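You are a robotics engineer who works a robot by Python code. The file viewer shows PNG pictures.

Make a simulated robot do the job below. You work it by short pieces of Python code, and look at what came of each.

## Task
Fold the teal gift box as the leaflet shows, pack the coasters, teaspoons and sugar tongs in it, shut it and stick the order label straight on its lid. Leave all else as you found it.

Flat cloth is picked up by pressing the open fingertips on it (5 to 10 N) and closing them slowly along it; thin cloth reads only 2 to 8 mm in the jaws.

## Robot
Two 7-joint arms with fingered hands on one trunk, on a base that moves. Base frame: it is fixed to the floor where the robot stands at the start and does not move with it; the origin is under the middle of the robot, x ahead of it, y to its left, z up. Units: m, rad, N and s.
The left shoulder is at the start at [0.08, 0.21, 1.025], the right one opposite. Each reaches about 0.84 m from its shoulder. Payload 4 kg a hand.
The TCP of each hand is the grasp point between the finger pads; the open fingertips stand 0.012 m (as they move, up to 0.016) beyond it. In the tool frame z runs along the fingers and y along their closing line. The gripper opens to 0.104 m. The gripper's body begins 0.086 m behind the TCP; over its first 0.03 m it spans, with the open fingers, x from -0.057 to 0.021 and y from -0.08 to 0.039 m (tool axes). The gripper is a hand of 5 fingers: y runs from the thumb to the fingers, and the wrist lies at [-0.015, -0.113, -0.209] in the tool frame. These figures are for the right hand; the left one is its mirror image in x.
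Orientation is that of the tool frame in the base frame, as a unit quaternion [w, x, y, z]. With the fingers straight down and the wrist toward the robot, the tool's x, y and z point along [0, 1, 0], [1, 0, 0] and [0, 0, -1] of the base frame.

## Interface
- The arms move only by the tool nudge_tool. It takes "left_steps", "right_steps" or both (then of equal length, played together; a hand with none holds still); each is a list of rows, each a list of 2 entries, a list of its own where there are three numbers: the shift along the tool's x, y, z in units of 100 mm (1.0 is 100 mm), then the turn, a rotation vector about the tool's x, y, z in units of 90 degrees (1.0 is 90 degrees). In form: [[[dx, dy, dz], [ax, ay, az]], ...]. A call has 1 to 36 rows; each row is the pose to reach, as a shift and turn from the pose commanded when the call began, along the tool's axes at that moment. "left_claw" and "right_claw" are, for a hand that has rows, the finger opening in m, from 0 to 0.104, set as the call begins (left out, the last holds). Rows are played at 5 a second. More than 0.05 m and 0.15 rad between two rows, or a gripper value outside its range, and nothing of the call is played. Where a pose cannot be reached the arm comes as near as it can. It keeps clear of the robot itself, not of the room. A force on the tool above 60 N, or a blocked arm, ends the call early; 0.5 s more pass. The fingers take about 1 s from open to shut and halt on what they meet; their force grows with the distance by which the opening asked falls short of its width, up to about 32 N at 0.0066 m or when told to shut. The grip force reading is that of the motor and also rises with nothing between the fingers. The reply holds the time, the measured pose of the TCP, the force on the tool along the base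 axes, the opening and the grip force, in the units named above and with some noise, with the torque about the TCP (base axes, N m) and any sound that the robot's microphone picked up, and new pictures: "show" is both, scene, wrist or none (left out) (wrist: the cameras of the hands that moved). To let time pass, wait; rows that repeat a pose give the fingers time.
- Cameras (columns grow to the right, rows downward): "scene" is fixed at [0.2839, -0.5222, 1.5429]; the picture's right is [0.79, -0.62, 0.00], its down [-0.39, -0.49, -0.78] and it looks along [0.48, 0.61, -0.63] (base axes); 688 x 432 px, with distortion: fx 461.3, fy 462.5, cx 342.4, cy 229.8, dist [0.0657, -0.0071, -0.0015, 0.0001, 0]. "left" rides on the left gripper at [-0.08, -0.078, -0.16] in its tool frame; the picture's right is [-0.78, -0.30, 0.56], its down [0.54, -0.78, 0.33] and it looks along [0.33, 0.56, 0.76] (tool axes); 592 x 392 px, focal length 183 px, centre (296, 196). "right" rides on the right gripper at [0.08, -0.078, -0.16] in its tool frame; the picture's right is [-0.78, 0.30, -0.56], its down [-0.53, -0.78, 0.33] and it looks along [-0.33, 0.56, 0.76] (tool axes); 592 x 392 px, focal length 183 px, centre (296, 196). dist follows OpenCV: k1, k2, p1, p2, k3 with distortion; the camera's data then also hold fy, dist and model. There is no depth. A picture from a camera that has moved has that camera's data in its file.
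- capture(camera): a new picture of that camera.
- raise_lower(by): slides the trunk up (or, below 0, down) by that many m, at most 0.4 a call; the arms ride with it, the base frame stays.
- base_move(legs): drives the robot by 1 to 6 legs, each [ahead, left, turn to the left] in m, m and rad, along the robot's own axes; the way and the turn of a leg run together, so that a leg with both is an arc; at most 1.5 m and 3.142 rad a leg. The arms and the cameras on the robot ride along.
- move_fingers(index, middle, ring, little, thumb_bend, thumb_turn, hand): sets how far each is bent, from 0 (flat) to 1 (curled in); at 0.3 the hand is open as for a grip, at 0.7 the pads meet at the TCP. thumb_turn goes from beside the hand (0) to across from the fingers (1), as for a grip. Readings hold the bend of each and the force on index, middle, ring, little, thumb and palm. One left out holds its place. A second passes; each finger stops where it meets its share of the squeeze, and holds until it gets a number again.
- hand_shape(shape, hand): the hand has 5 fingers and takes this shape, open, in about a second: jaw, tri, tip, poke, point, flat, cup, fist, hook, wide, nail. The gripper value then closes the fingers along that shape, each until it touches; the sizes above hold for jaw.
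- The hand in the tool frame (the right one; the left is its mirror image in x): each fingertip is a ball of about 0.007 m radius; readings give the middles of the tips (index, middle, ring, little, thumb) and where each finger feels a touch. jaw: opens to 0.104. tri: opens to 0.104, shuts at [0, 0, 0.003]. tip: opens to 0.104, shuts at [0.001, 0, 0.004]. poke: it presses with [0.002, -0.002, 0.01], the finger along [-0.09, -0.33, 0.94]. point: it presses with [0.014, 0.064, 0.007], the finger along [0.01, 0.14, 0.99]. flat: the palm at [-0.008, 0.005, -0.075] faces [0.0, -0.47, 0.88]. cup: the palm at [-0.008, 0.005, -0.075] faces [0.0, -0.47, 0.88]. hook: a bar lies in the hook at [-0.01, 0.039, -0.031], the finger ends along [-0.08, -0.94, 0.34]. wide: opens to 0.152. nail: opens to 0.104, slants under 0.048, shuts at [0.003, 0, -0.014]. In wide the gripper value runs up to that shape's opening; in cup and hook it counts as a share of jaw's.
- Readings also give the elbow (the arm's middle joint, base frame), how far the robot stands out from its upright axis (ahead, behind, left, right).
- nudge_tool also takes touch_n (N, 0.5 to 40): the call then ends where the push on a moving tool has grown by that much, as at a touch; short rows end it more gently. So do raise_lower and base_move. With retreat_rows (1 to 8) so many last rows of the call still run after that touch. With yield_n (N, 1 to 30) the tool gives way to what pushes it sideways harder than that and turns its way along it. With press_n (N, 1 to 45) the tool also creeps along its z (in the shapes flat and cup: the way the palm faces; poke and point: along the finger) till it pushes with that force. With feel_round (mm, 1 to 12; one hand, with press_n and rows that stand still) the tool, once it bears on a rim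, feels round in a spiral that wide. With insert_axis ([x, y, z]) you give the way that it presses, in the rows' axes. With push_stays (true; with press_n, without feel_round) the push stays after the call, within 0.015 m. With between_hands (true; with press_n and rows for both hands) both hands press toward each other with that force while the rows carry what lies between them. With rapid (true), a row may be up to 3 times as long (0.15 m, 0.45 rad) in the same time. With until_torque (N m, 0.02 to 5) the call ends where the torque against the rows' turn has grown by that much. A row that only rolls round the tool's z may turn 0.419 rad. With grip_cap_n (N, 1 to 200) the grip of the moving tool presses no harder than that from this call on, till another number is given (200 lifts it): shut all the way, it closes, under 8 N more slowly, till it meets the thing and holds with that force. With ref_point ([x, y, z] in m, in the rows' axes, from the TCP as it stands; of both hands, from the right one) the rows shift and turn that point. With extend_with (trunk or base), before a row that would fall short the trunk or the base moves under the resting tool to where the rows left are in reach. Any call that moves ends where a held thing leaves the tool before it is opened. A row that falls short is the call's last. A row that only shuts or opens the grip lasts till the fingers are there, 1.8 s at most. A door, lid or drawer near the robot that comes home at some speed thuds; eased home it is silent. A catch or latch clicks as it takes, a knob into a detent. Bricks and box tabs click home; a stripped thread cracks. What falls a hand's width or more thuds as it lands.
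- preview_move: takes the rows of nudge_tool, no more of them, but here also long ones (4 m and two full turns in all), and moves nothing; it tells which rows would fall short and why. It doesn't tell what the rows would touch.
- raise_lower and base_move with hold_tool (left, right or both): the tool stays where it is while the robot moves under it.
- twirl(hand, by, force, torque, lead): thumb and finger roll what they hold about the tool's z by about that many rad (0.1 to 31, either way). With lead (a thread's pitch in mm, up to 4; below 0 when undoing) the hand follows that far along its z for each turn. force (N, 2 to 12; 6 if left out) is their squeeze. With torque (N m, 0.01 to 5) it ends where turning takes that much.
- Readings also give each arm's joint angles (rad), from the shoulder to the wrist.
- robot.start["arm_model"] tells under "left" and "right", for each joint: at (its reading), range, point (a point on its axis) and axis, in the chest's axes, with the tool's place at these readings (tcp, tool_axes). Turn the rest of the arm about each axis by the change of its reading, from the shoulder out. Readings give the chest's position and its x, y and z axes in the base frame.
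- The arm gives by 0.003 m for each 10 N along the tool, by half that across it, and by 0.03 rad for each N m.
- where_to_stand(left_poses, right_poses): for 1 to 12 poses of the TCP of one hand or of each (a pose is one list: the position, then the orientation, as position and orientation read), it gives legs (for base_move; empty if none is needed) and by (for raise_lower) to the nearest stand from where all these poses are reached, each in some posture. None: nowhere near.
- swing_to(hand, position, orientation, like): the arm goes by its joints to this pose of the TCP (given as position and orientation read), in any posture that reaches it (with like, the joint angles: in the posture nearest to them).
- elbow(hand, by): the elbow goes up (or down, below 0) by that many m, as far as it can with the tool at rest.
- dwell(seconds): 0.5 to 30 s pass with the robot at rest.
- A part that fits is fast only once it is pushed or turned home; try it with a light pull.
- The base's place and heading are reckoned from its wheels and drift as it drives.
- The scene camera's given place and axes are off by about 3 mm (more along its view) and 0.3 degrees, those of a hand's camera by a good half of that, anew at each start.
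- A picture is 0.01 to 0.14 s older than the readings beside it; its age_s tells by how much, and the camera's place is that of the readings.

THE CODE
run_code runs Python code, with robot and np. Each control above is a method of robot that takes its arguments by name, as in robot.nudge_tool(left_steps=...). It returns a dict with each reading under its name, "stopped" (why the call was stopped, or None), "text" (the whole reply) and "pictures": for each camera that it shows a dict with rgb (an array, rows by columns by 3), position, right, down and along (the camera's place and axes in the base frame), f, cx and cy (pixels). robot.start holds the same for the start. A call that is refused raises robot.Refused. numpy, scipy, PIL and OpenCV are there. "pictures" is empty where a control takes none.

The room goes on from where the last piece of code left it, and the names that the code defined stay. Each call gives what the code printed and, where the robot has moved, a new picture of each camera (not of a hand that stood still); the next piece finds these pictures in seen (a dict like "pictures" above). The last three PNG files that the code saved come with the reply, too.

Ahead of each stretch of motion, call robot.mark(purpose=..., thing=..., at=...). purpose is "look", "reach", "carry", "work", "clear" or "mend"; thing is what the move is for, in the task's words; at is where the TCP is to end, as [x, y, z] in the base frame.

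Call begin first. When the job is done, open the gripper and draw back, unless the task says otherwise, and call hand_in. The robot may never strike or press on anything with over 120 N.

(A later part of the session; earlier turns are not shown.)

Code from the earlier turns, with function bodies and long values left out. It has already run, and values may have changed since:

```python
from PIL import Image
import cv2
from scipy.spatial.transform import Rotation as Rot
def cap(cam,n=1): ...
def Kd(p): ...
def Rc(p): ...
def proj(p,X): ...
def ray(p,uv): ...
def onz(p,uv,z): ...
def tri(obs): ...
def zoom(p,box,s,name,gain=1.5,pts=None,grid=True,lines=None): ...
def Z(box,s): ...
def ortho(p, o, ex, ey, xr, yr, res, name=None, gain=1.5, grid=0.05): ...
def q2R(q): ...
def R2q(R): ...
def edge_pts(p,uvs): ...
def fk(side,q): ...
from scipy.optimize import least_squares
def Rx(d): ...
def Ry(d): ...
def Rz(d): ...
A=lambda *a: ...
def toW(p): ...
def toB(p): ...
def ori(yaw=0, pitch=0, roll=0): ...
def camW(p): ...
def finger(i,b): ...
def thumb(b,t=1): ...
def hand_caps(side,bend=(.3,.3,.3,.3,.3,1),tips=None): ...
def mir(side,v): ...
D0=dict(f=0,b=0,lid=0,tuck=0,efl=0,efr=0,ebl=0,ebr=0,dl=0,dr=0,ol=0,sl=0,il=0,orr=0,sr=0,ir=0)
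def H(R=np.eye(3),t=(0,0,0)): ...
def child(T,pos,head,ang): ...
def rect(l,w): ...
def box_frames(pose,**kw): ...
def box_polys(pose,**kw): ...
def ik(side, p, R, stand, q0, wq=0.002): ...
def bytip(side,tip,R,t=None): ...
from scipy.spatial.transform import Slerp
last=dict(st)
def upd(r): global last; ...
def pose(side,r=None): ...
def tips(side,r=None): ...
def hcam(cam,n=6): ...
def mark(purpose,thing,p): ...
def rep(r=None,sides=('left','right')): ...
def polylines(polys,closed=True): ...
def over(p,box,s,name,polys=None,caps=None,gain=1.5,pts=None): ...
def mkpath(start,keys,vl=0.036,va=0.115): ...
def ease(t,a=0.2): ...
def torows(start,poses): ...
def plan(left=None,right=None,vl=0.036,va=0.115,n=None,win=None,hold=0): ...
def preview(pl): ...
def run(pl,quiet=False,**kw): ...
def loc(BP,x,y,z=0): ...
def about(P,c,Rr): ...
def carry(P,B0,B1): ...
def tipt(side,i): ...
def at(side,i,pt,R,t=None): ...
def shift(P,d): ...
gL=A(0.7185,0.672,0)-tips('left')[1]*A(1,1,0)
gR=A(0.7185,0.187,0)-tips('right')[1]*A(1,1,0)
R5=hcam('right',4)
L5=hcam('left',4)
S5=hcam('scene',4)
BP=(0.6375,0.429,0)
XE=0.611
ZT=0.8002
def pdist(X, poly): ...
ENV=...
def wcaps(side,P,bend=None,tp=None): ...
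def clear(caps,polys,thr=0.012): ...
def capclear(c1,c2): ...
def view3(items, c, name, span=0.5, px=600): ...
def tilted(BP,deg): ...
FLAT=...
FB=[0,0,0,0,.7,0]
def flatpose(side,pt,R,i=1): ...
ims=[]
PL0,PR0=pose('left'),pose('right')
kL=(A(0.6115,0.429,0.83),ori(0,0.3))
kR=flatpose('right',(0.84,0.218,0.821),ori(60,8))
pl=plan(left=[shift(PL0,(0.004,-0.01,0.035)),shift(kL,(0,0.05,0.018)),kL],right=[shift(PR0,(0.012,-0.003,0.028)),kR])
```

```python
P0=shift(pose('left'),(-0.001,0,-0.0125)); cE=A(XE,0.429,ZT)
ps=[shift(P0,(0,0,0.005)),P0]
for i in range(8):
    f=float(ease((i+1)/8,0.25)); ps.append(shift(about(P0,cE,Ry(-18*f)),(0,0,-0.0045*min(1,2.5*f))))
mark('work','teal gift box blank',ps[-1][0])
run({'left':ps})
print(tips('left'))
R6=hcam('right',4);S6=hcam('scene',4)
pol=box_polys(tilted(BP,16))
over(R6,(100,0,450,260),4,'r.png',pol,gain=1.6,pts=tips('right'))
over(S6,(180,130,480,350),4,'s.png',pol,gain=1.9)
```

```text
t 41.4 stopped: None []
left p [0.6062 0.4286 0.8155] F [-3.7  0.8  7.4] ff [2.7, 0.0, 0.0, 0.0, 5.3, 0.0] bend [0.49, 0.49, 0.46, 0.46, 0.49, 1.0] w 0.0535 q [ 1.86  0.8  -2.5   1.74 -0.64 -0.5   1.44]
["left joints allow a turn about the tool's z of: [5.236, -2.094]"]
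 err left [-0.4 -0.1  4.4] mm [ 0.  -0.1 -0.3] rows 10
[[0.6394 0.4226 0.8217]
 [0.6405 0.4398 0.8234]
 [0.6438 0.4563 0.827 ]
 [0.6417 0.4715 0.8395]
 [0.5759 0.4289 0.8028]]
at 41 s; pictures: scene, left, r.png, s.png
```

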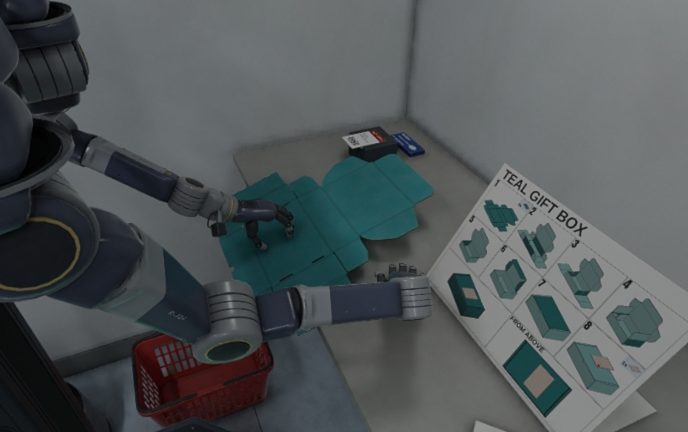

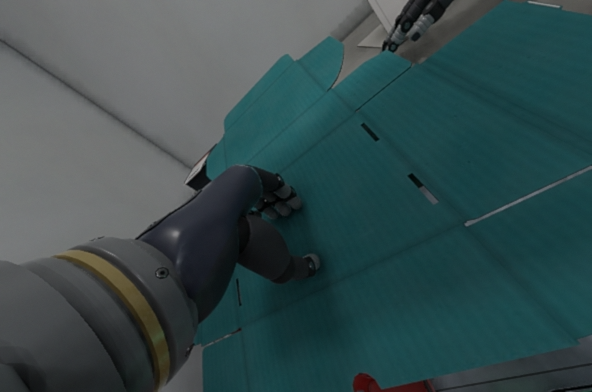

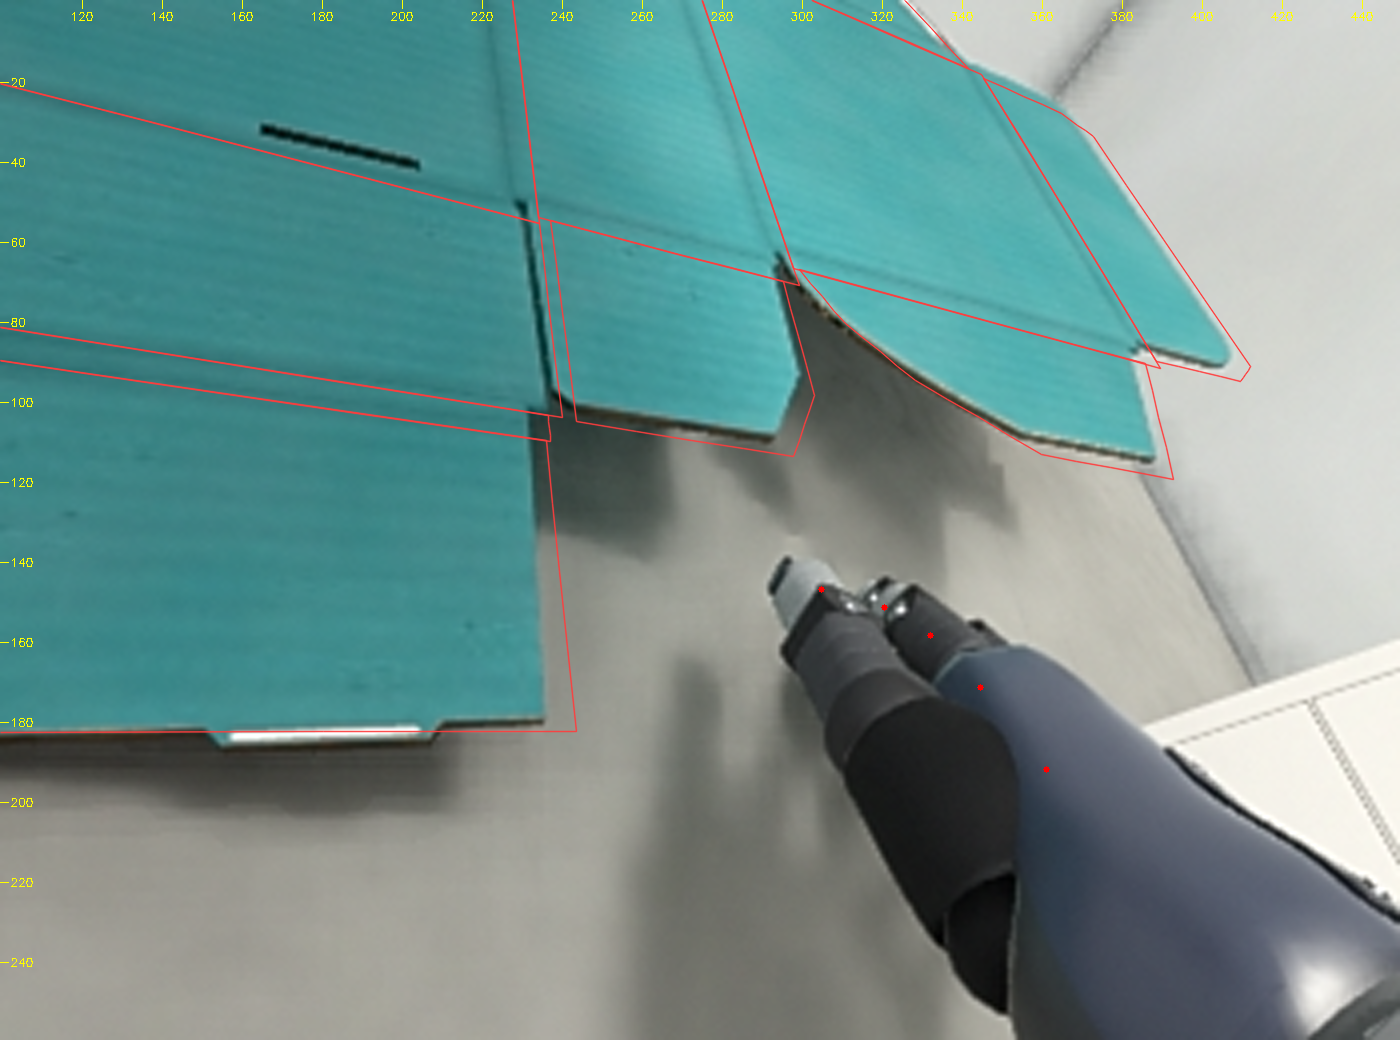

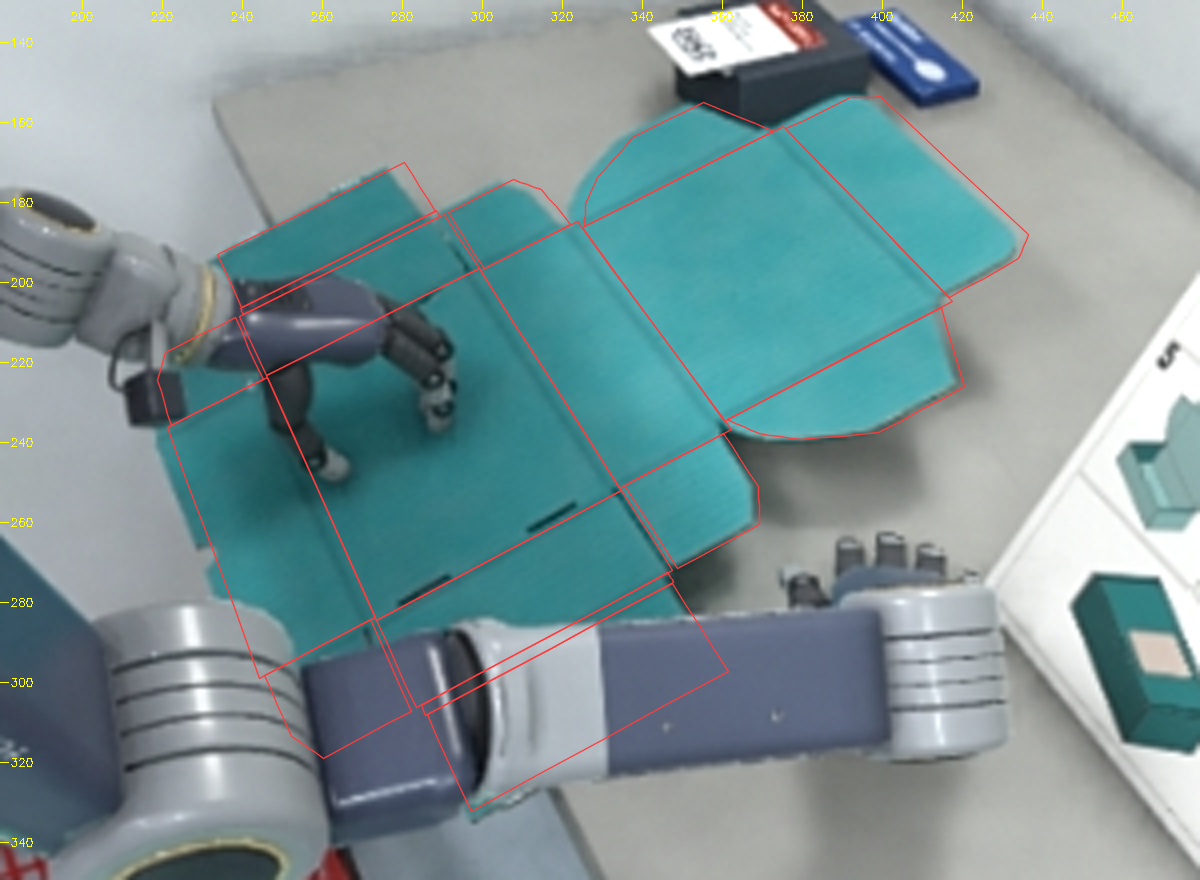

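```python
BP=(0.6345,0.429,0)
pol=box_polys(tilted(BP,16.3))
keys=[flatpose('right',(0.852,0.27,0.826),ori(64,16)),flatpose('right',(0.864,0.35,0.853),ori(72,31))]
pl=plan(right=keys,vl=0.025)
for P in pl['right']: print(clear(wcaps('right',P,FB,FLAT),{**ENV,**pol},0.012))
preview(pl)
view3([wcaps('right',keys[-1],FB,FLAT),wcaps('left',pose('left')),ENV,pol],A(0.74,0.26,0.9),'s.png',0.6)
```

```text
{'f1/table': 10}
{}
{'th/ebr': 8}
{'th/ebr': 5}
{'f0/dr': 4, 'f1/dr': 5, 'th/ebr': 6, 'f2/dr': 10}
{'f0/dr': -2, 'f1/dr': -1, 'th/dr': 0, 'f2/dr': 4, 'palm/dr': 8, 'th/ebr': 9, 'f0/lid': 11, 'f3/dr': 12}
{'palm/dr': -8, 'f0/dr': -5, 'f1/dr': -5, 'th/dr': -4, 'f2/dr': 0, 'f0/lid': 3, 'th/lid': 4, 'f3/dr': 6, 'f1/lid': 7, 'th/b': 8}
{'palm/dr': -12, 'f0/dr': -6, 'f1/dr': -5, 'th/dr': -4, 'th/lid': -1, 'f2/dr': 0, 'f0/lid': 0, 'f1/lid': 4, 'f3/dr': 5, 'th/b': 9, 'f2/lid': 12}
right hand would fall short: row 5, 6, 7, 8 (row 5: joint 4 at its end (1 is at the shoulder); short by 0.008 m and 0.017 rad; the last pose is in reach with the trunk moved by -0.2 m; with extend_with the robot looks for a place from which the rows are in reach)
right fingertips at the last pose, as now bent (base frame): [[0.897, 0.128, 0.854], [0.921, 0.125, 0.855], [0.935, 0.106, 0.855], [0.94, 0.073, 0.851], [0.848, 0.104, 0.852]]
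at 41 s; pictures: scene, s.png
```

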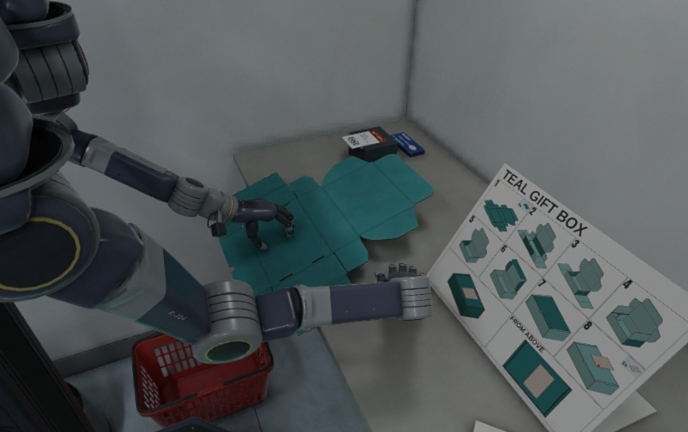

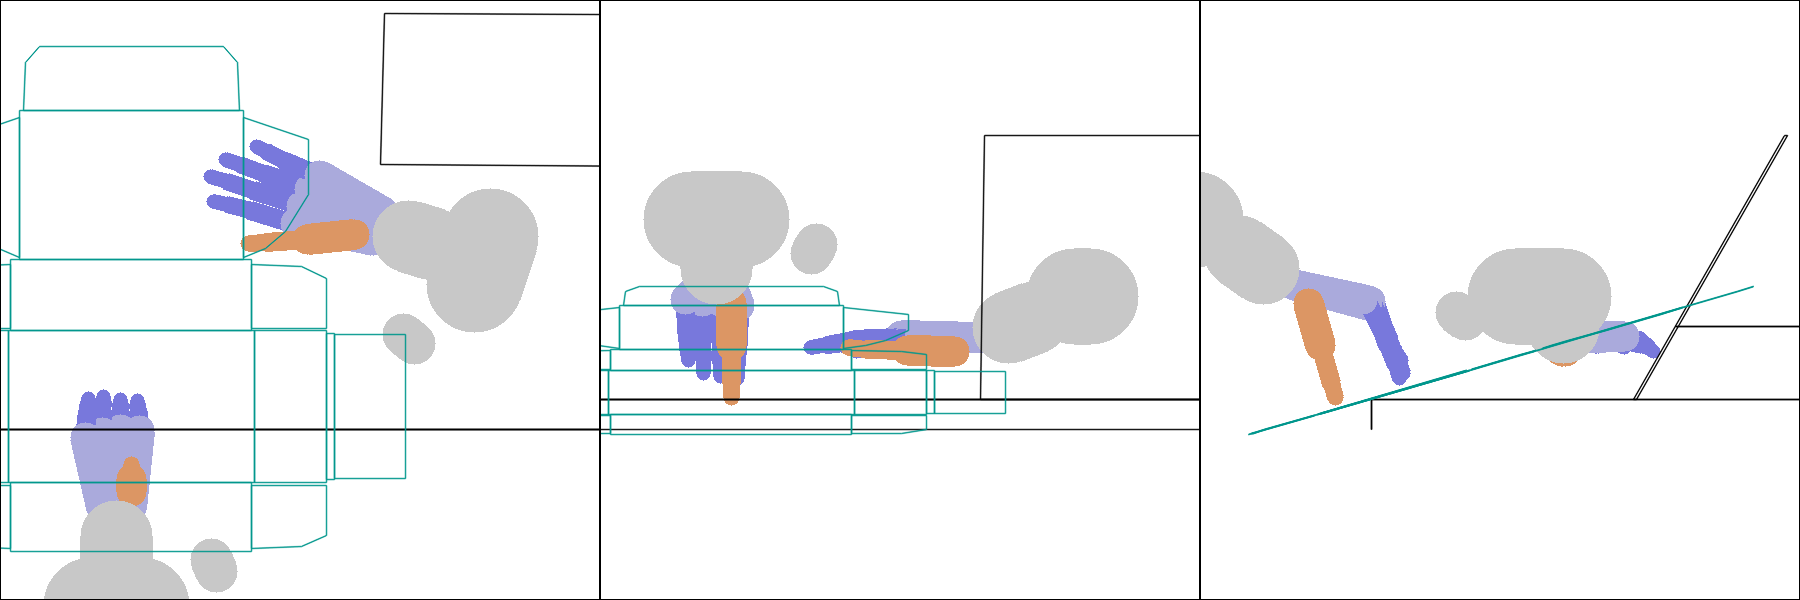

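```python
for pt,o in [((0.825,0.335,0.828),(80,22,-16)),((0.825,0.335,0.822),(80,20,-20)),((0.83,0.335,0.825),(78,20,-16)),((0.835,0.34,0.825),(76,22,-16))]:
    P=flatpose('right',pt,ori(*o)); C=wcaps('right',P,FB,FLAT)
    w=P[0]+P[1]@A(-0.015,-0.113,-0.209)
    print(pt,o,clear(C,{**ENV,**pol},0.012),w,np.linalg.norm(w-A(0.283,-0.035,1.298)))
P=flatpose('right',(0.83,0.335,0.825),ori(78,20,-16))
view3([wcaps('right',P,FB,FLAT),wcaps('left',pose('left')),ENV,pol],A(0.74,0.26,0.9),'s.png',0.5)
preview(plan(right=[P]))
```

```text
(0.825, 0.335, 0.828) (80, 22, -16) {'palm/ebr': 1, 'th/ebr': 2, 'f3/dr': 2, 'f2/dr': 2, 'f1/dr': 4, 'f0/ebr': 7, 'palm/dr': 11, 'f0/dr': 11} [0.7553 0.0691 0.9197] 0.6140272876497644
(0.825, 0.335, 0.822) (80, 20, -20) {'palm/ebr': 1, 'f3/dr': 3, 'th/ebr': 5, 'f2/dr': 5, 'th/table': 6, 'f1/dr': 8, 'f0/ebr': 8, 'f0/table': 9, 'palm/dr': 11} [0.7465 0.0741 0.9208] 0.6074288648796269
(0.83, 0.335, 0.825) (78, 20, -16) {'palm/ebr': 1, 'th/ebr': 1, 'f3/dr': 2, 'f2/dr': 3, 'f1/dr': 5, 'f0/ebr': 8, 'palm/dr': 10} [0.7492 0.0756 0.9258] 0.6067259399700988
(0.835, 0.34, 0.825) (76, 22, -16) {'palm/ebr': 3, 'f3/dr': 4, 'th/ebr': 5, 'f2/dr': 5, 'f1/dr': 6, 'palm/dr': 7, 'th/table': 11, 'f0/ebr': 11} [0.7469 0.0796 0.9167] 0.6113589605116505
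right hand would fall short: row 6 (row 6: joint 4 at its end (1 is at the shoulder); short by 0.008 m and 0.035 rad; the last pose is in reach with the trunk moved by -0.1 m; with extend_with the robot looks for a place from which the rows are in reach)
right fingertips at the last pose, as now bent (base frame): [[0.86, 0.119, 0.822], [0.885, 0.119, 0.827], [0.899, 0.102, 0.834], [0.907, 0.07, 0.841], [0.814, 0.091, 0.82]]
at 41 s; pictures: scene, s.png
```

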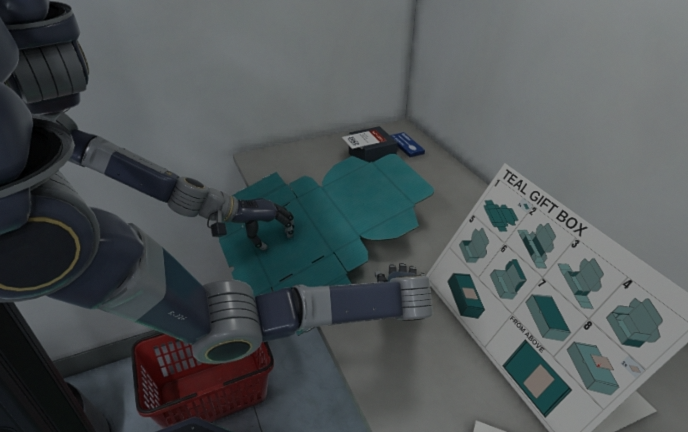

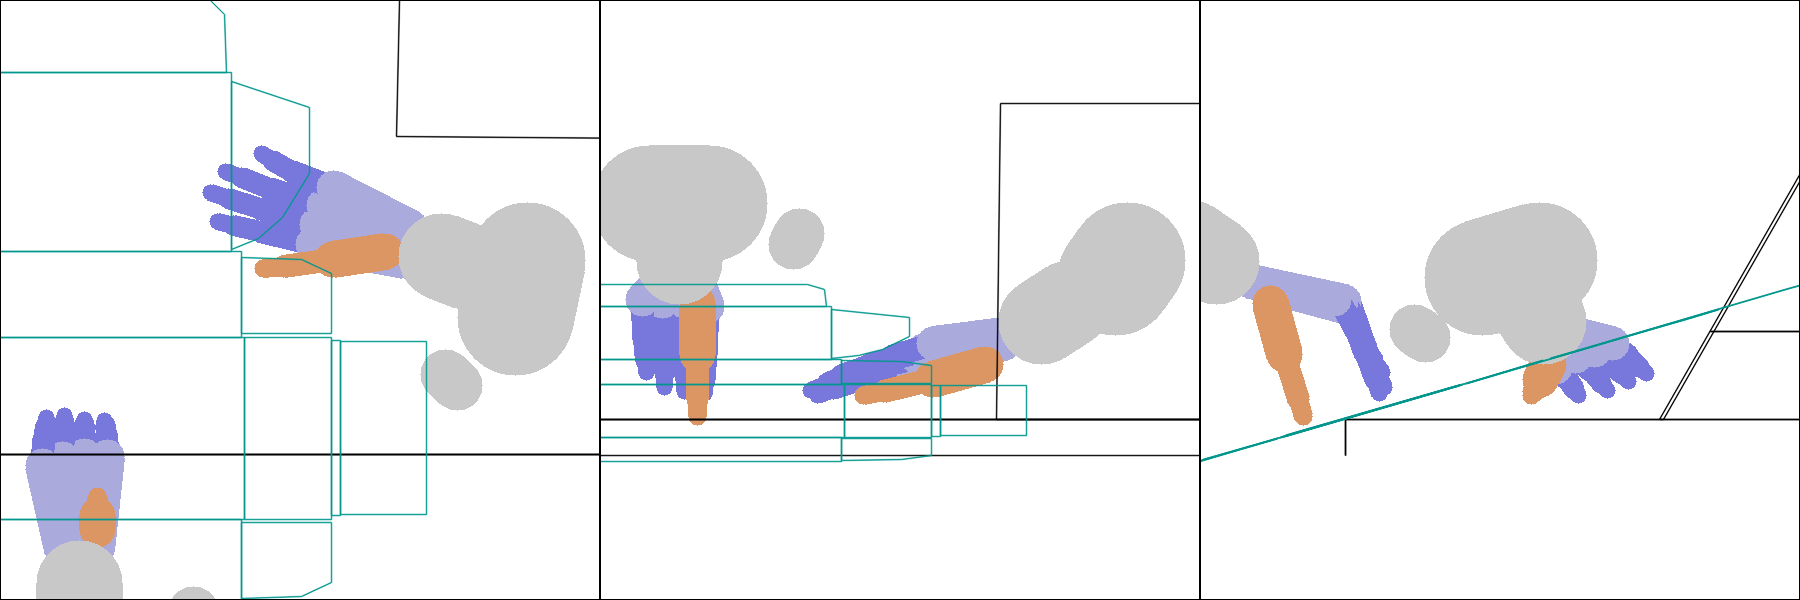

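```python
def touch_pose(side,P,polys,names,n,bend,tp,span=0.12):
    # slide hand pose P along n (toward the card) from far until first contact with the named panels
    C=hand_caps(side,bend,tp); X=[];rr=[];nm=[]
    for k,a,b,r in C:
        X+=list(np.linspace(a,b,11)); rr+=[r]*11; nm+=[k]*11
    X=np.array(X)@P[1].T+P[0]; rr=np.array(rr); t=-span
    for it in range(200):
        D=np.array([pdist(X+n*t,polys[k])-rr for k in names]); d=D.min()
        if d<2e-4 or t>span: break
        t+=max(d*0.9,1e-4)
    i,j=np.unravel_index(D.argmin(),D.shape)
    return (P[0]+n*t,P[1]),nm[j]+'/'+names[i],X[j]+n*t
SHR=A(0.283,-0.035,1.298);SHL=A(0.283,0.386,1.298)
def wrist(side,P): return P[0]+P[1]@mir(side,(-0.015,-0.113,-0.209))
def lidpose(BP,th,r,w,o,bend=FB,tp=FLAT,i=1):
    e=A(np.cos(np.radians(th)),0,np.sin(np.radians(th))); n=A(-e[2],0,e[0]); c=A(BP[0]+0.079,BP[1]-0.112,ZT+0.001)
    R=ori(*o); P=(c+e*r-A(0,w,0)-R@tp[i],R); pol=box_polys(BP,b=th)
    P,who,X=touch_pose('right',P,pol,['b','lid','dr','ebr'],n,bend,tp)
    return P,who,((X-c)@e,c[1]-X[1])
ARC=[(25,0.172,0.015,(62,10,-8)),(33,0.17,0.0,(68,20,-18)),(42,0.16,-0.015,(76,30,-30)),(52,0.15,-0.025,(84,34,-42)),(62,0.14,-0.025,(88,34,-52))]
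ims=[]
for th_,r_,w_,o in ARC:
    P,who,rw=lidpose(BP,th_,r_,w_,o); C=wcaps('right',P,FB,FLAT)
    q,e,pts=ik('right',P[0],P[1],(0.204,0.176,0.2,1.298),np.array(last['right_joint angles']))
    print(th_,who,np.round(rw,3),clear(C,{**ENV,**box_polys(BP,b=th_)},0.008),round(np.linalg.norm(wrist('right',P)-SHR),3),np.round(q,2),round(e,4),P[0]+P[1]@FLAT[1])
    if th_ in(25,62): ims.append(view3([C,ENV,box_polys(BP,b=th_)],A(0.76,0.24,0.9),None))
Image.fromarray(np.vstack(ims)).save('s.png')
```

```text
25 f0/dr [0.135 0.066] {'f0/dr': 0, 'th/dr': 2, 'f1/dr': 4, 'palm/dr': 4} 0.594 [-0.3   0.91  0.5   0.18  0.54 -0.64 -1.63] 0.0001 [0.8938 0.302  0.8216]
33 f0/dr [0.133 0.065] {'f0/dr': 0, 'f1/dr': 1, 'palm/dr': 1, 'th/dr': 4, 'f2/dr': 8} 0.595 [-0.29  0.89  0.66  0.15  0.76 -0.69 -2.17] 0.0001 [0.8825 0.317  0.8531]
42 palm/dr [0.145 0.077] {'palm/dr': 0, 'f1/dr': 4, 'f0/dr': 5} 0.614 [-0.23  0.91  0.81  0.05  0.86 -0.84 -2.67] 0.0135 [0.8572 0.332  0.8807]
52 palm/dr [0.145 0.071] {'palm/dr': 0, 'f1/dr': 6, 'f0/dr': 8} 0.622 [-0.22  0.92  0.81  0.05  0.87 -0.99 -2.91] 0.0203 [0.8274 0.342  0.9025]
62 palm/dr [0.139 0.071] {'palm/dr': 0, 'f1/dr': 5, 'f0/dr': 6} 0.606 [-0.2   0.84  0.12  0.2   1.51 -1.04 -2.98] 0.0123 [0.7985 0.342  0.9146]
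at 41 s; pictures: s.png
```

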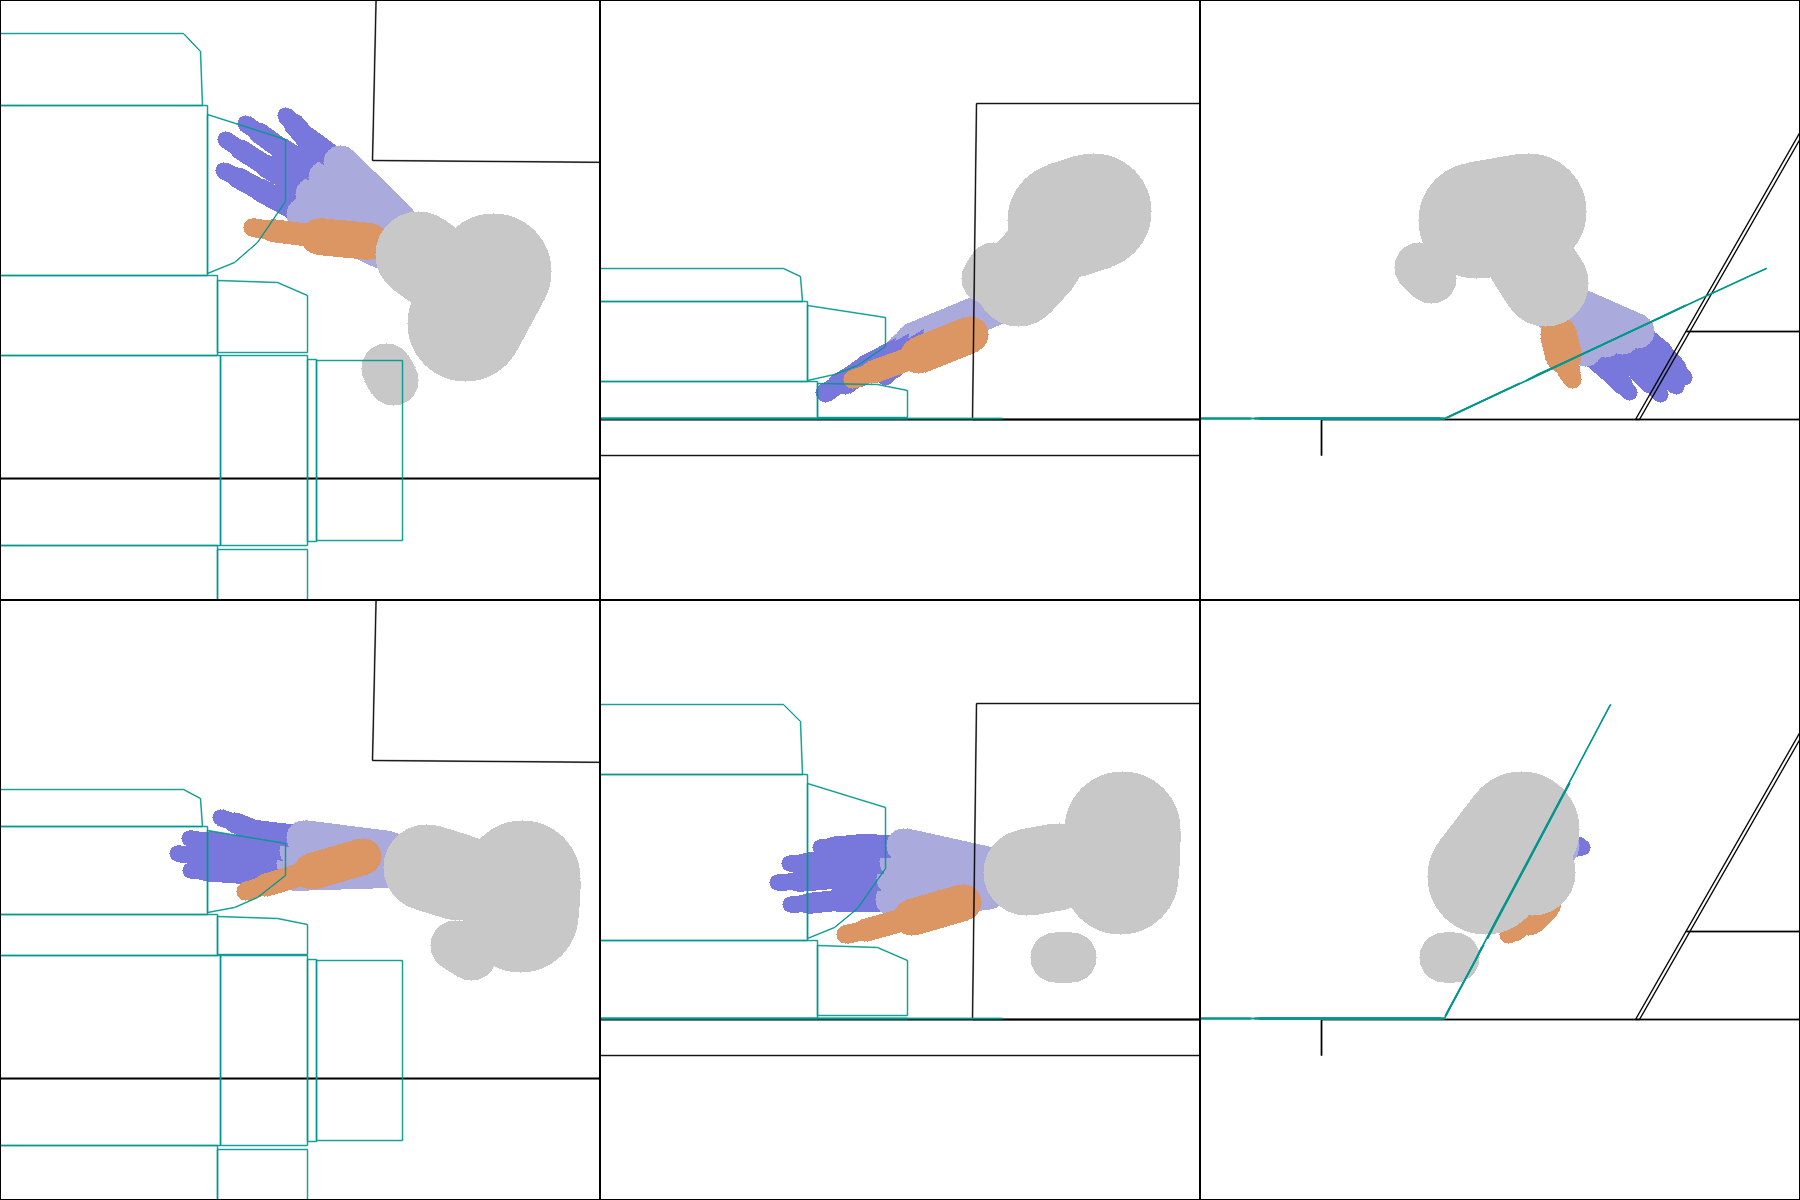

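```python
ARC=[(25,0.168,0.015,(60,8,-8)),(33,0.168,0.008,(66,8,-10)),(42,0.168,0.0,(73,8,-12)),(52,0.165,-0.008,(81,8,-14)),(62,0.16,-0.015,(88,8,-16)),(72,0.15,-0.025,(92,8,-14)),(82,0.135,-0.035,(95,8,-10)),(92,0.12,-0.045,(96,8,-6))]
ims=[]
for th_,r_,w_,o in ARC:
    P,who,rw=lidpose(BP,th_,r_,w_,o); C=wcaps('right',P,FB,FLAT)
    q,e,pts=ik('right',P[0],P[1],(0.204,0.176,0.2,1.298),np.array(last['right_joint angles']))
    print(th_,who,np.round(rw,3),clear(C,{**ENV,**box_polys(BP,b=th_)},0.008),round(np.linalg.norm(wrist('right',P)-SHR),3),np.round(q,2),round(e,4),P[0]+P[1]@FLAT[1])
    if th_ in(52,92): ims.append(view3([C,ENV,box_polys(BP,b=th_)],A(0.76,0.24,0.95),None))
Image.fromarray(np.vstack(ims)).save('s.png')
P=lidpose(BP,*ARC[0])[0]; print(clear(wcaps('right',P,FB,FLAT),{**ENV,**box_polys(tilted(BP,16.3))},0.01))
```

```text
25 f0/dr [0.131 0.063] {'f0/dr': 0, 'f1/dr': 2, 'th/dr': 2, 'palm/dr': 4} 0.588 [-0.35  0.85  0.46  0.29  0.48 -0.65 -1.47] 0.0 [0.8915 0.302  0.817 ]
33 palm/dr [0.14  0.075] {'palm/dr': 0, 'f0/dr': 7} 0.597 [-0.28  0.98  0.47  0.09  0.5  -0.64 -1.65] 0.0001 [0.8955 0.309  0.8294]
42 palm/dr [0.155 0.074] {'palm/dr': 0, 'th/dr': 5, 'f0/dr': 7} 0.595 [-0.28  1.    0.45  0.15  0.49 -0.77 -1.7 ] 0.0001 [0.8886 0.317  0.8578]
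52 palm/dr [0.169 0.072] {'palm/dr': 0, 'th/dr': 1, 'f0/dr': 7} 0.588 [-0.3   0.99  0.42  0.29  0.49 -0.94 -1.75] 0.0001 [0.8697 0.325  0.8886]
62 th/dr [0.146 0.051] {'th/dr': 0, 'palm/dr': 2} 0.577 [-0.33  0.95  0.39  0.44  0.51 -1.09 -1.79] 0.0 [0.8442 0.332  0.9129]
72 th/dr [0.141 0.03 ] {'th/dr': 0} 0.57 [-0.35  0.93  0.37  0.51  0.51 -1.19 -1.76] 0.0 [0.8183 0.342  0.9249]
82 th/dr [0.14  0.023] {'th/dr': 0} 0.567 [-0.37  0.93  0.36  0.54  0.51 -1.28 -1.72] 0.0 [0.7908 0.352  0.9267]
92 th/dr [0.138 0.014] {'th/dr': 0} 0.561 [-0.41  0.89  0.36  0.6   0.52 -1.34 -1.65] 0.0 [0.7645 0.362  0.9231]
{'palm/dr': 6, 'f1/dr': 7, 'f0/dr': 9, 'f1/table': 10}
at 41 s; pictures: s.png
```

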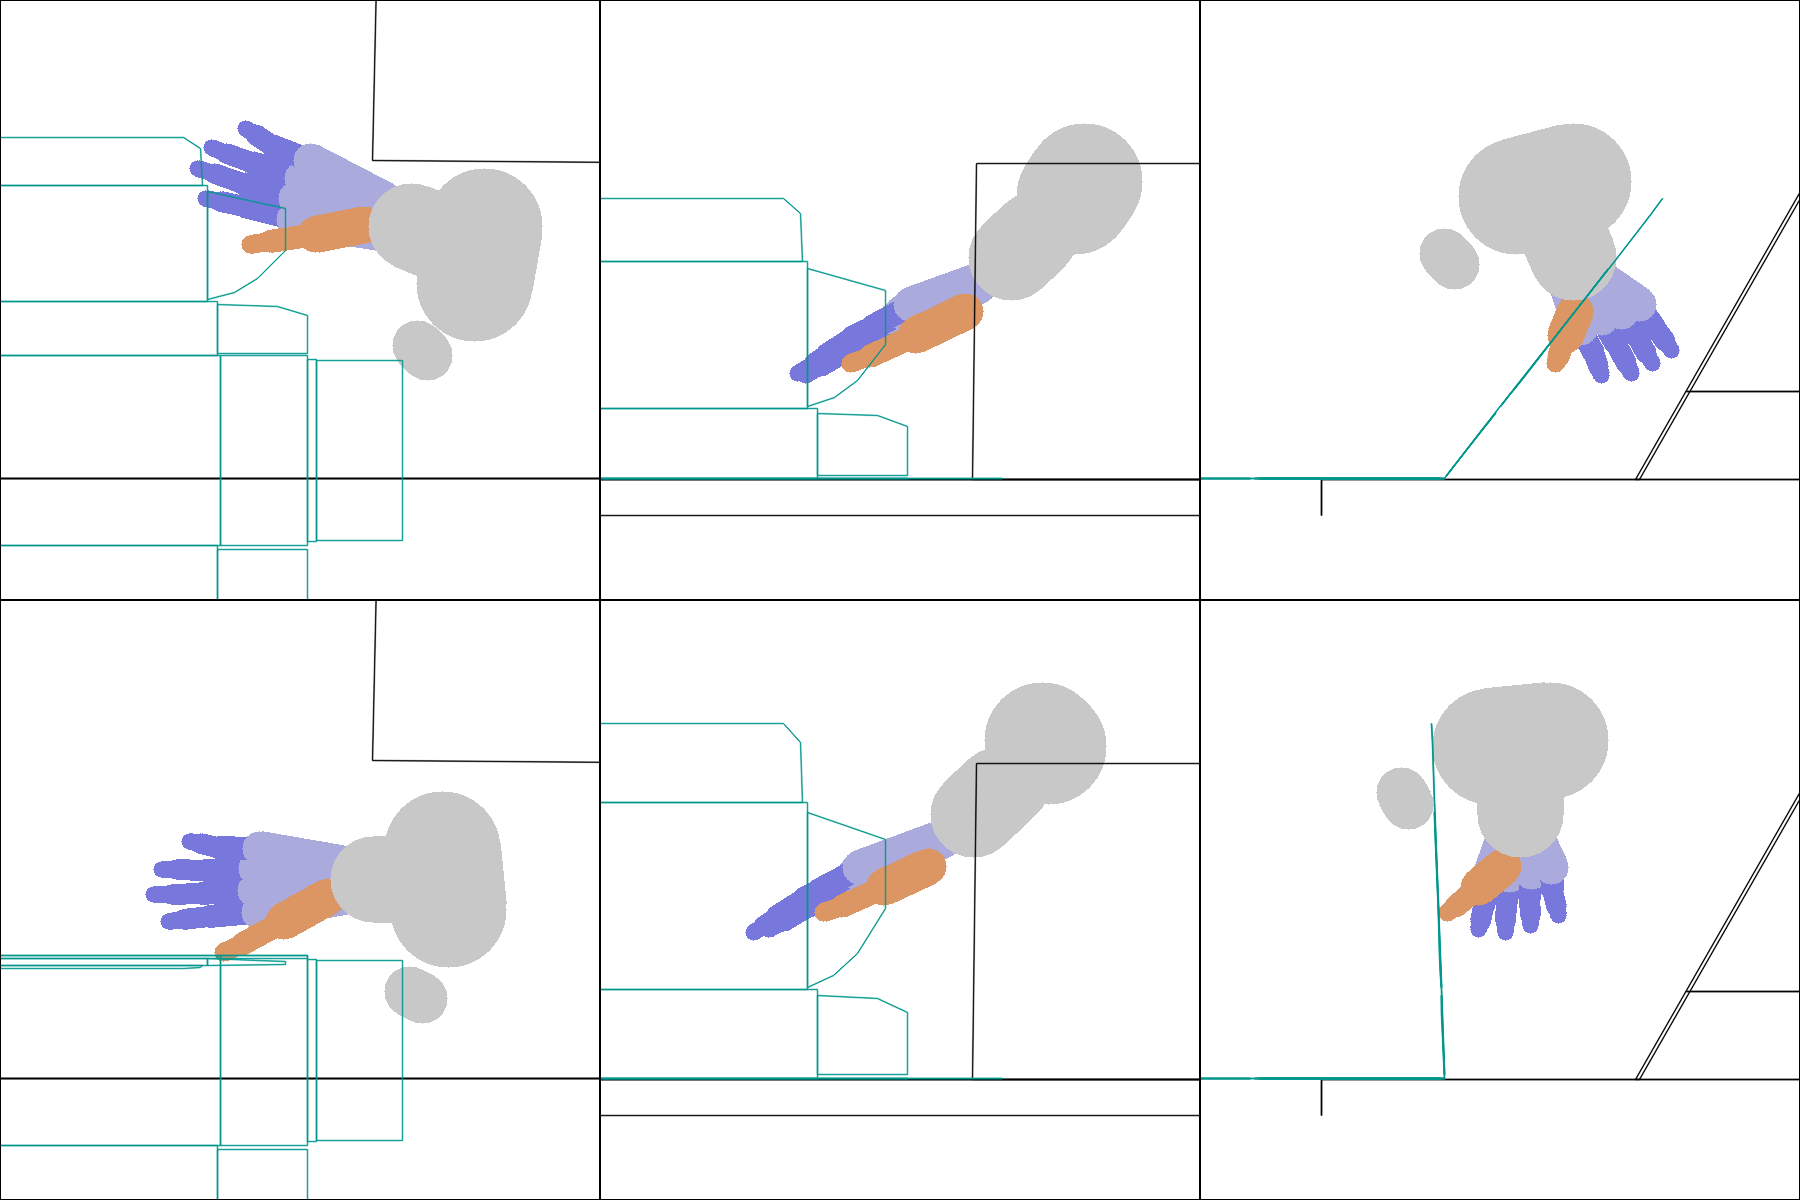

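```python
P1=lidpose(BP,*ARC[0])[0]; P1=shift(P1,(0,0,0.002))
pl=plan(right=[shift(pose('right'),(0.008,0.035,0.001)),P1],vl=0.025)
for P in pl['right']: print(clear(wcaps('right',P,FB,FLAT),{**ENV,**box_polys(tilted(BP,16.3))},0.012))
mark('reach','teal gift box lid',P1[0])
run(pl)
# left: rock back, fingertips press the floor
PL=pose('left')
tg=(A(0.622,0.429,0.8125),ori(0,-3))
ps=[]
sl=Slerp([0,1],Rot.from_matrix([PL[1],tg[1]]))
for i in range(8):
    f=float(ease((i+1)/8,0.25)); ps.append((PL[0]+(tg[0]-PL[0])*f,sl(f).as_matrix()))
mark('work','teal gift box back wall',tg[0])
run({'left':ps+[ps[-1]]})
print(tips('left')); rep(sides=['right'])
R6=hcam('right',4);S6=hcam('scene',4)
pol=box_polys(BP,b=24)
over(R6,(100,0,500,300),3,'r.png',pol,gain=1.6,pts=tips('right'))
over(S6,(180,100,480,350),4,'s.png',pol,gain=1.9)
```

```text
{'f1/table': 10}
{'th/ebr': 7, 'f1/table': 10}
{'th/ebr': 8, 'f1/table': 11}
{'f1/table': 11}
{'f1/dr': 7, 'f0/dr': 9, 'f1/table': 12}
{'palm/dr': 5, 'f1/dr': 6, 'f0/dr': 7, 'f1/table': 12}
t 43.1 stopped: None []
right p [0.8337 0.2163 0.7854] F [-0.5 -0.1  0.2] ff [0.1, 0.0, 0.0, 0.0, 0.0, 0.0] bend [0.0, 0.0, 0.0, 0.01, 0.7, 0.0] w 0.0 q [-0.37  0.83  0.44  0.35  0.48 -0.67 -1.44]
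["right joints allow a turn about the tool's z of: [0.698, -0.175]"]
 err right [-1.1 -0.6  1.1] mm [-0.  -0.   0.2] rows 6
t 45.3 stopped: stopped in row 9 (left hand): the held thing left the tool; the commanded pose is now the measured one []
left p [0.6227 0.4285 0.8163] F [-2.6  0.8  6.1] ff [0.9, 5.1, 0.0, 0.1, 0.0, 0.1] bend [0.43, 0.47, 0.46, 0.46, 0.46, 1.0] w 0.0638 q [ 1.3   1.07 -2.28  1.73  0.17 -0.73  1.27]
["left joints allow a turn about the tool's z of: [5.76, -2.443]", 'stopped in row 9 (left hand): the held thing left the tool; the commanded pose is now the measured one']
 err left [ 0.7 -0.5  3.8] mm [ 0.  -1.9  0.3] rows 9
[[0.6651 0.4217 0.8114]
 [0.6597 0.4407 0.8114]
 [0.6618 0.4565 0.815 ]
 [0.6638 0.4717 0.8276]
 [0.5835 0.4289 0.8143]]
t 45.3 stopped: stopped in row 9 (left hand): the held thing left the tool; the commanded pose is now the measured one []
right p [0.8353 0.215  0.7852] F [ 0.1 -1.5 -1. ] ff [1.6, 0.0, 0.0, 0.1, 0.0, 0.0] bend [0.01, 0.0, 0.0, 0.01, 0.7, 0.0] w 0.0962 q [-0.37  0.83  0.44  0.35  0.47 -0.67 -1.43]
["left joints allow a turn about the tool's z of: [5.76, -2.443]", 'stopped in row 9 (left hand): the held thing left the tool; the commanded pose is now the measured one']
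at 45 s; pictures: scene, right, left, r.png, s.png
```

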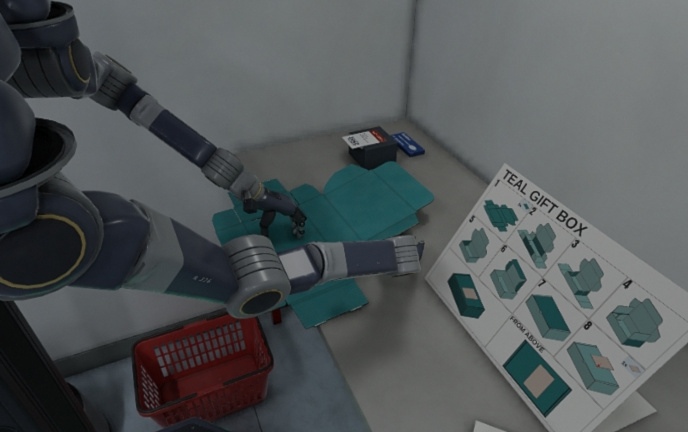

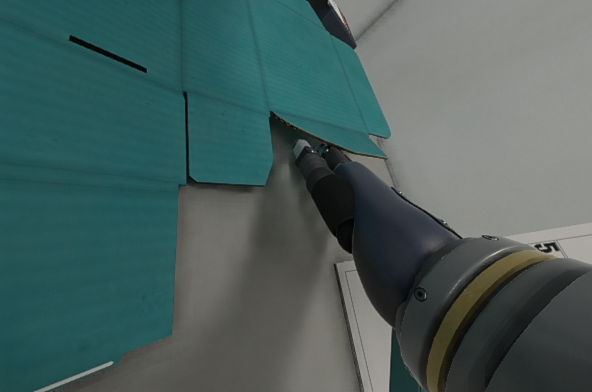

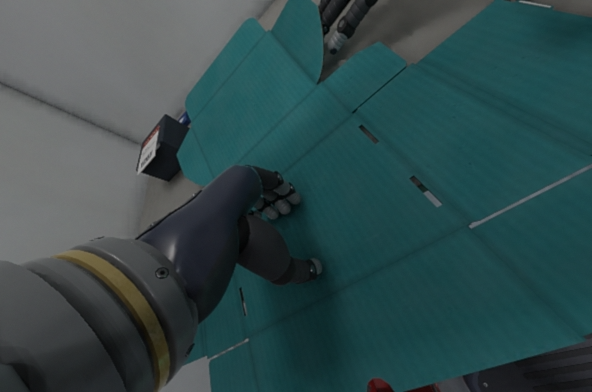

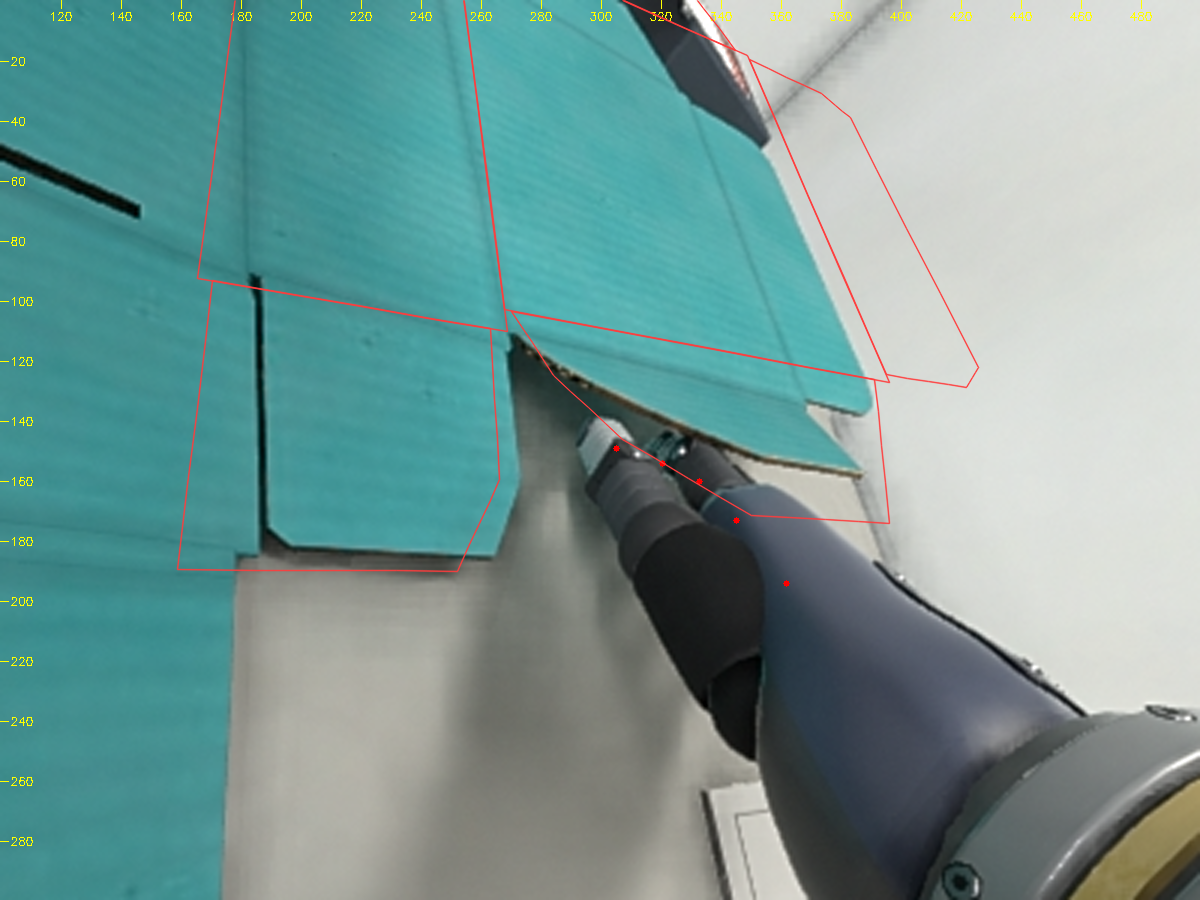

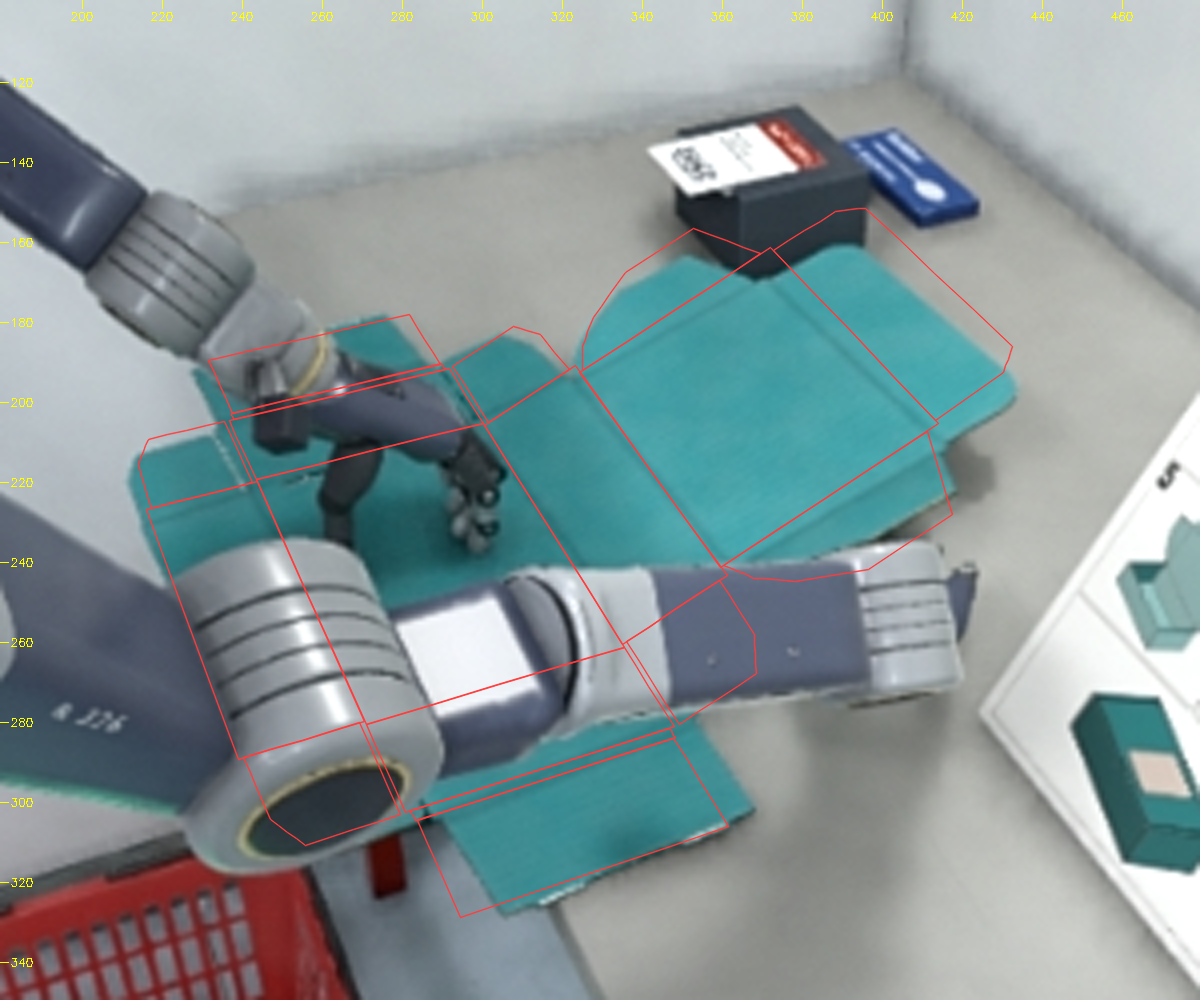

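```python
ST=dict(D0); ST.update(x=BP[0],y=BP[1],yaw=0.,tilt=0.,roll=0.,dz=0.)
def stT(s):
    c=A(XE,s['y'],ZT); T=H(Rz(s['yaw']),(s['x'],s['y'],ZT+0.001+s['dz'])); return H(t=c)@H(Ry(-s['tilt'])@Rx(s['roll']))@H(t=-c)@T
def stF(s): return box_frames(stT(s),**{k:s[k] for k in D0})
def stP(s=None,**kw):
    s={**(s or ST),**kw}; return box_polys(stT(s),**{k:s[k] for k in D0})
def pt(panel,x,y,z=0,s=None,**kw):
    T=stF({**(s or ST),**kw})[panel][0]; return T[:3,:3]@A(x,y,z)+T[:3,3]
def fit(obs,free,s0=None,prior=0.02):
    s=dict(s0 or ST); sc=np.array([0.001 if k in('x','y','dz') else 1. for k in free]); x0=np.array([s[k] for k in free])/sc
    def res(x):
        s.update(zip(free,x*sc)); Fr=stF(s); r=[]
        for cam,pn,xy,uv in obs:
            T=Fr[pn][0]; r+=list(proj(cam,T[:3,:3]@A(xy[0],xy[1],0)+T[:3,3])[0]-uv)
        return np.r_[r,prior*(x-x0)]
    o=least_squares(res,x0,loss='soft_l1',f_scale=2.); r=res(o.x)[:2*len(obs)].reshape(-1,2)
    print({k:round(float(s[k]),4 if k in('x','y','dz') else 1) for k in free}); print('res',np.round(np.linalg.norm(r,axis=1),1))
    return dict(s)
zr=Z((100,0),3);zs=Z((180,100),4)
obs=[(R6,'floor',(.079,-.123),zr(252,277)),(R6,'lid',(0,-.112),zr(510,335)),(R6,'ebr',(.075,.055),zr(495,555)),(R6,'lid',(.156,-.112),zr(805,400)),
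(R6,'dr',(.065,.125),zr(862,473)),(R6,'dr',(.065,.068),zr(755,458)),(R6,'orr',(.072,.079),zr(258,553)),(R6,'lid',(.156,.112),zr(692,105)),
(S6,'ir',(.071,.073),zs(755,808)),(S6,'ir',(.071,-.073),zs(505,912)),(S6,'il',(.071,-.073),zs(395,317)),(S6,'lid',(.156,.112),zs(770,278)),(S6,'dl',(.065,-.125),zs(686,256)),(S6,'dr',(.065,.125),zs(955,490)),(S6,'lid',(0,.112),zs(575,378))]
ST=fit(obs,['x','y','yaw','tilt','b','lid','dr'],{**ST,'b':17,'dr':20})
L6=hcam('left',4)
over(R6,(100,0,500,392),3,'r.png',stP(),gain=1.6)
over(L6,(150,0,592,392),3,'l.png',stP(),gain=1.9)
over(S6,(180,100,480,350),4,'s.png',stP(),gain=1.9)
```

```text
{'x': 0.6378, 'y': 0.4324, 'yaw': 3.8, 'tilt': 0.1, 'b': 10.6, 'lid': 4.8, 'dr': 26.0}
res [2.  0.4 0.9 3.1 1.2 1.8 4.  0.8 1.2 2.1 2.9 1.6 0.9 1.  0.9]
at 45 s; pictures: r.png, l.png, s.png
```

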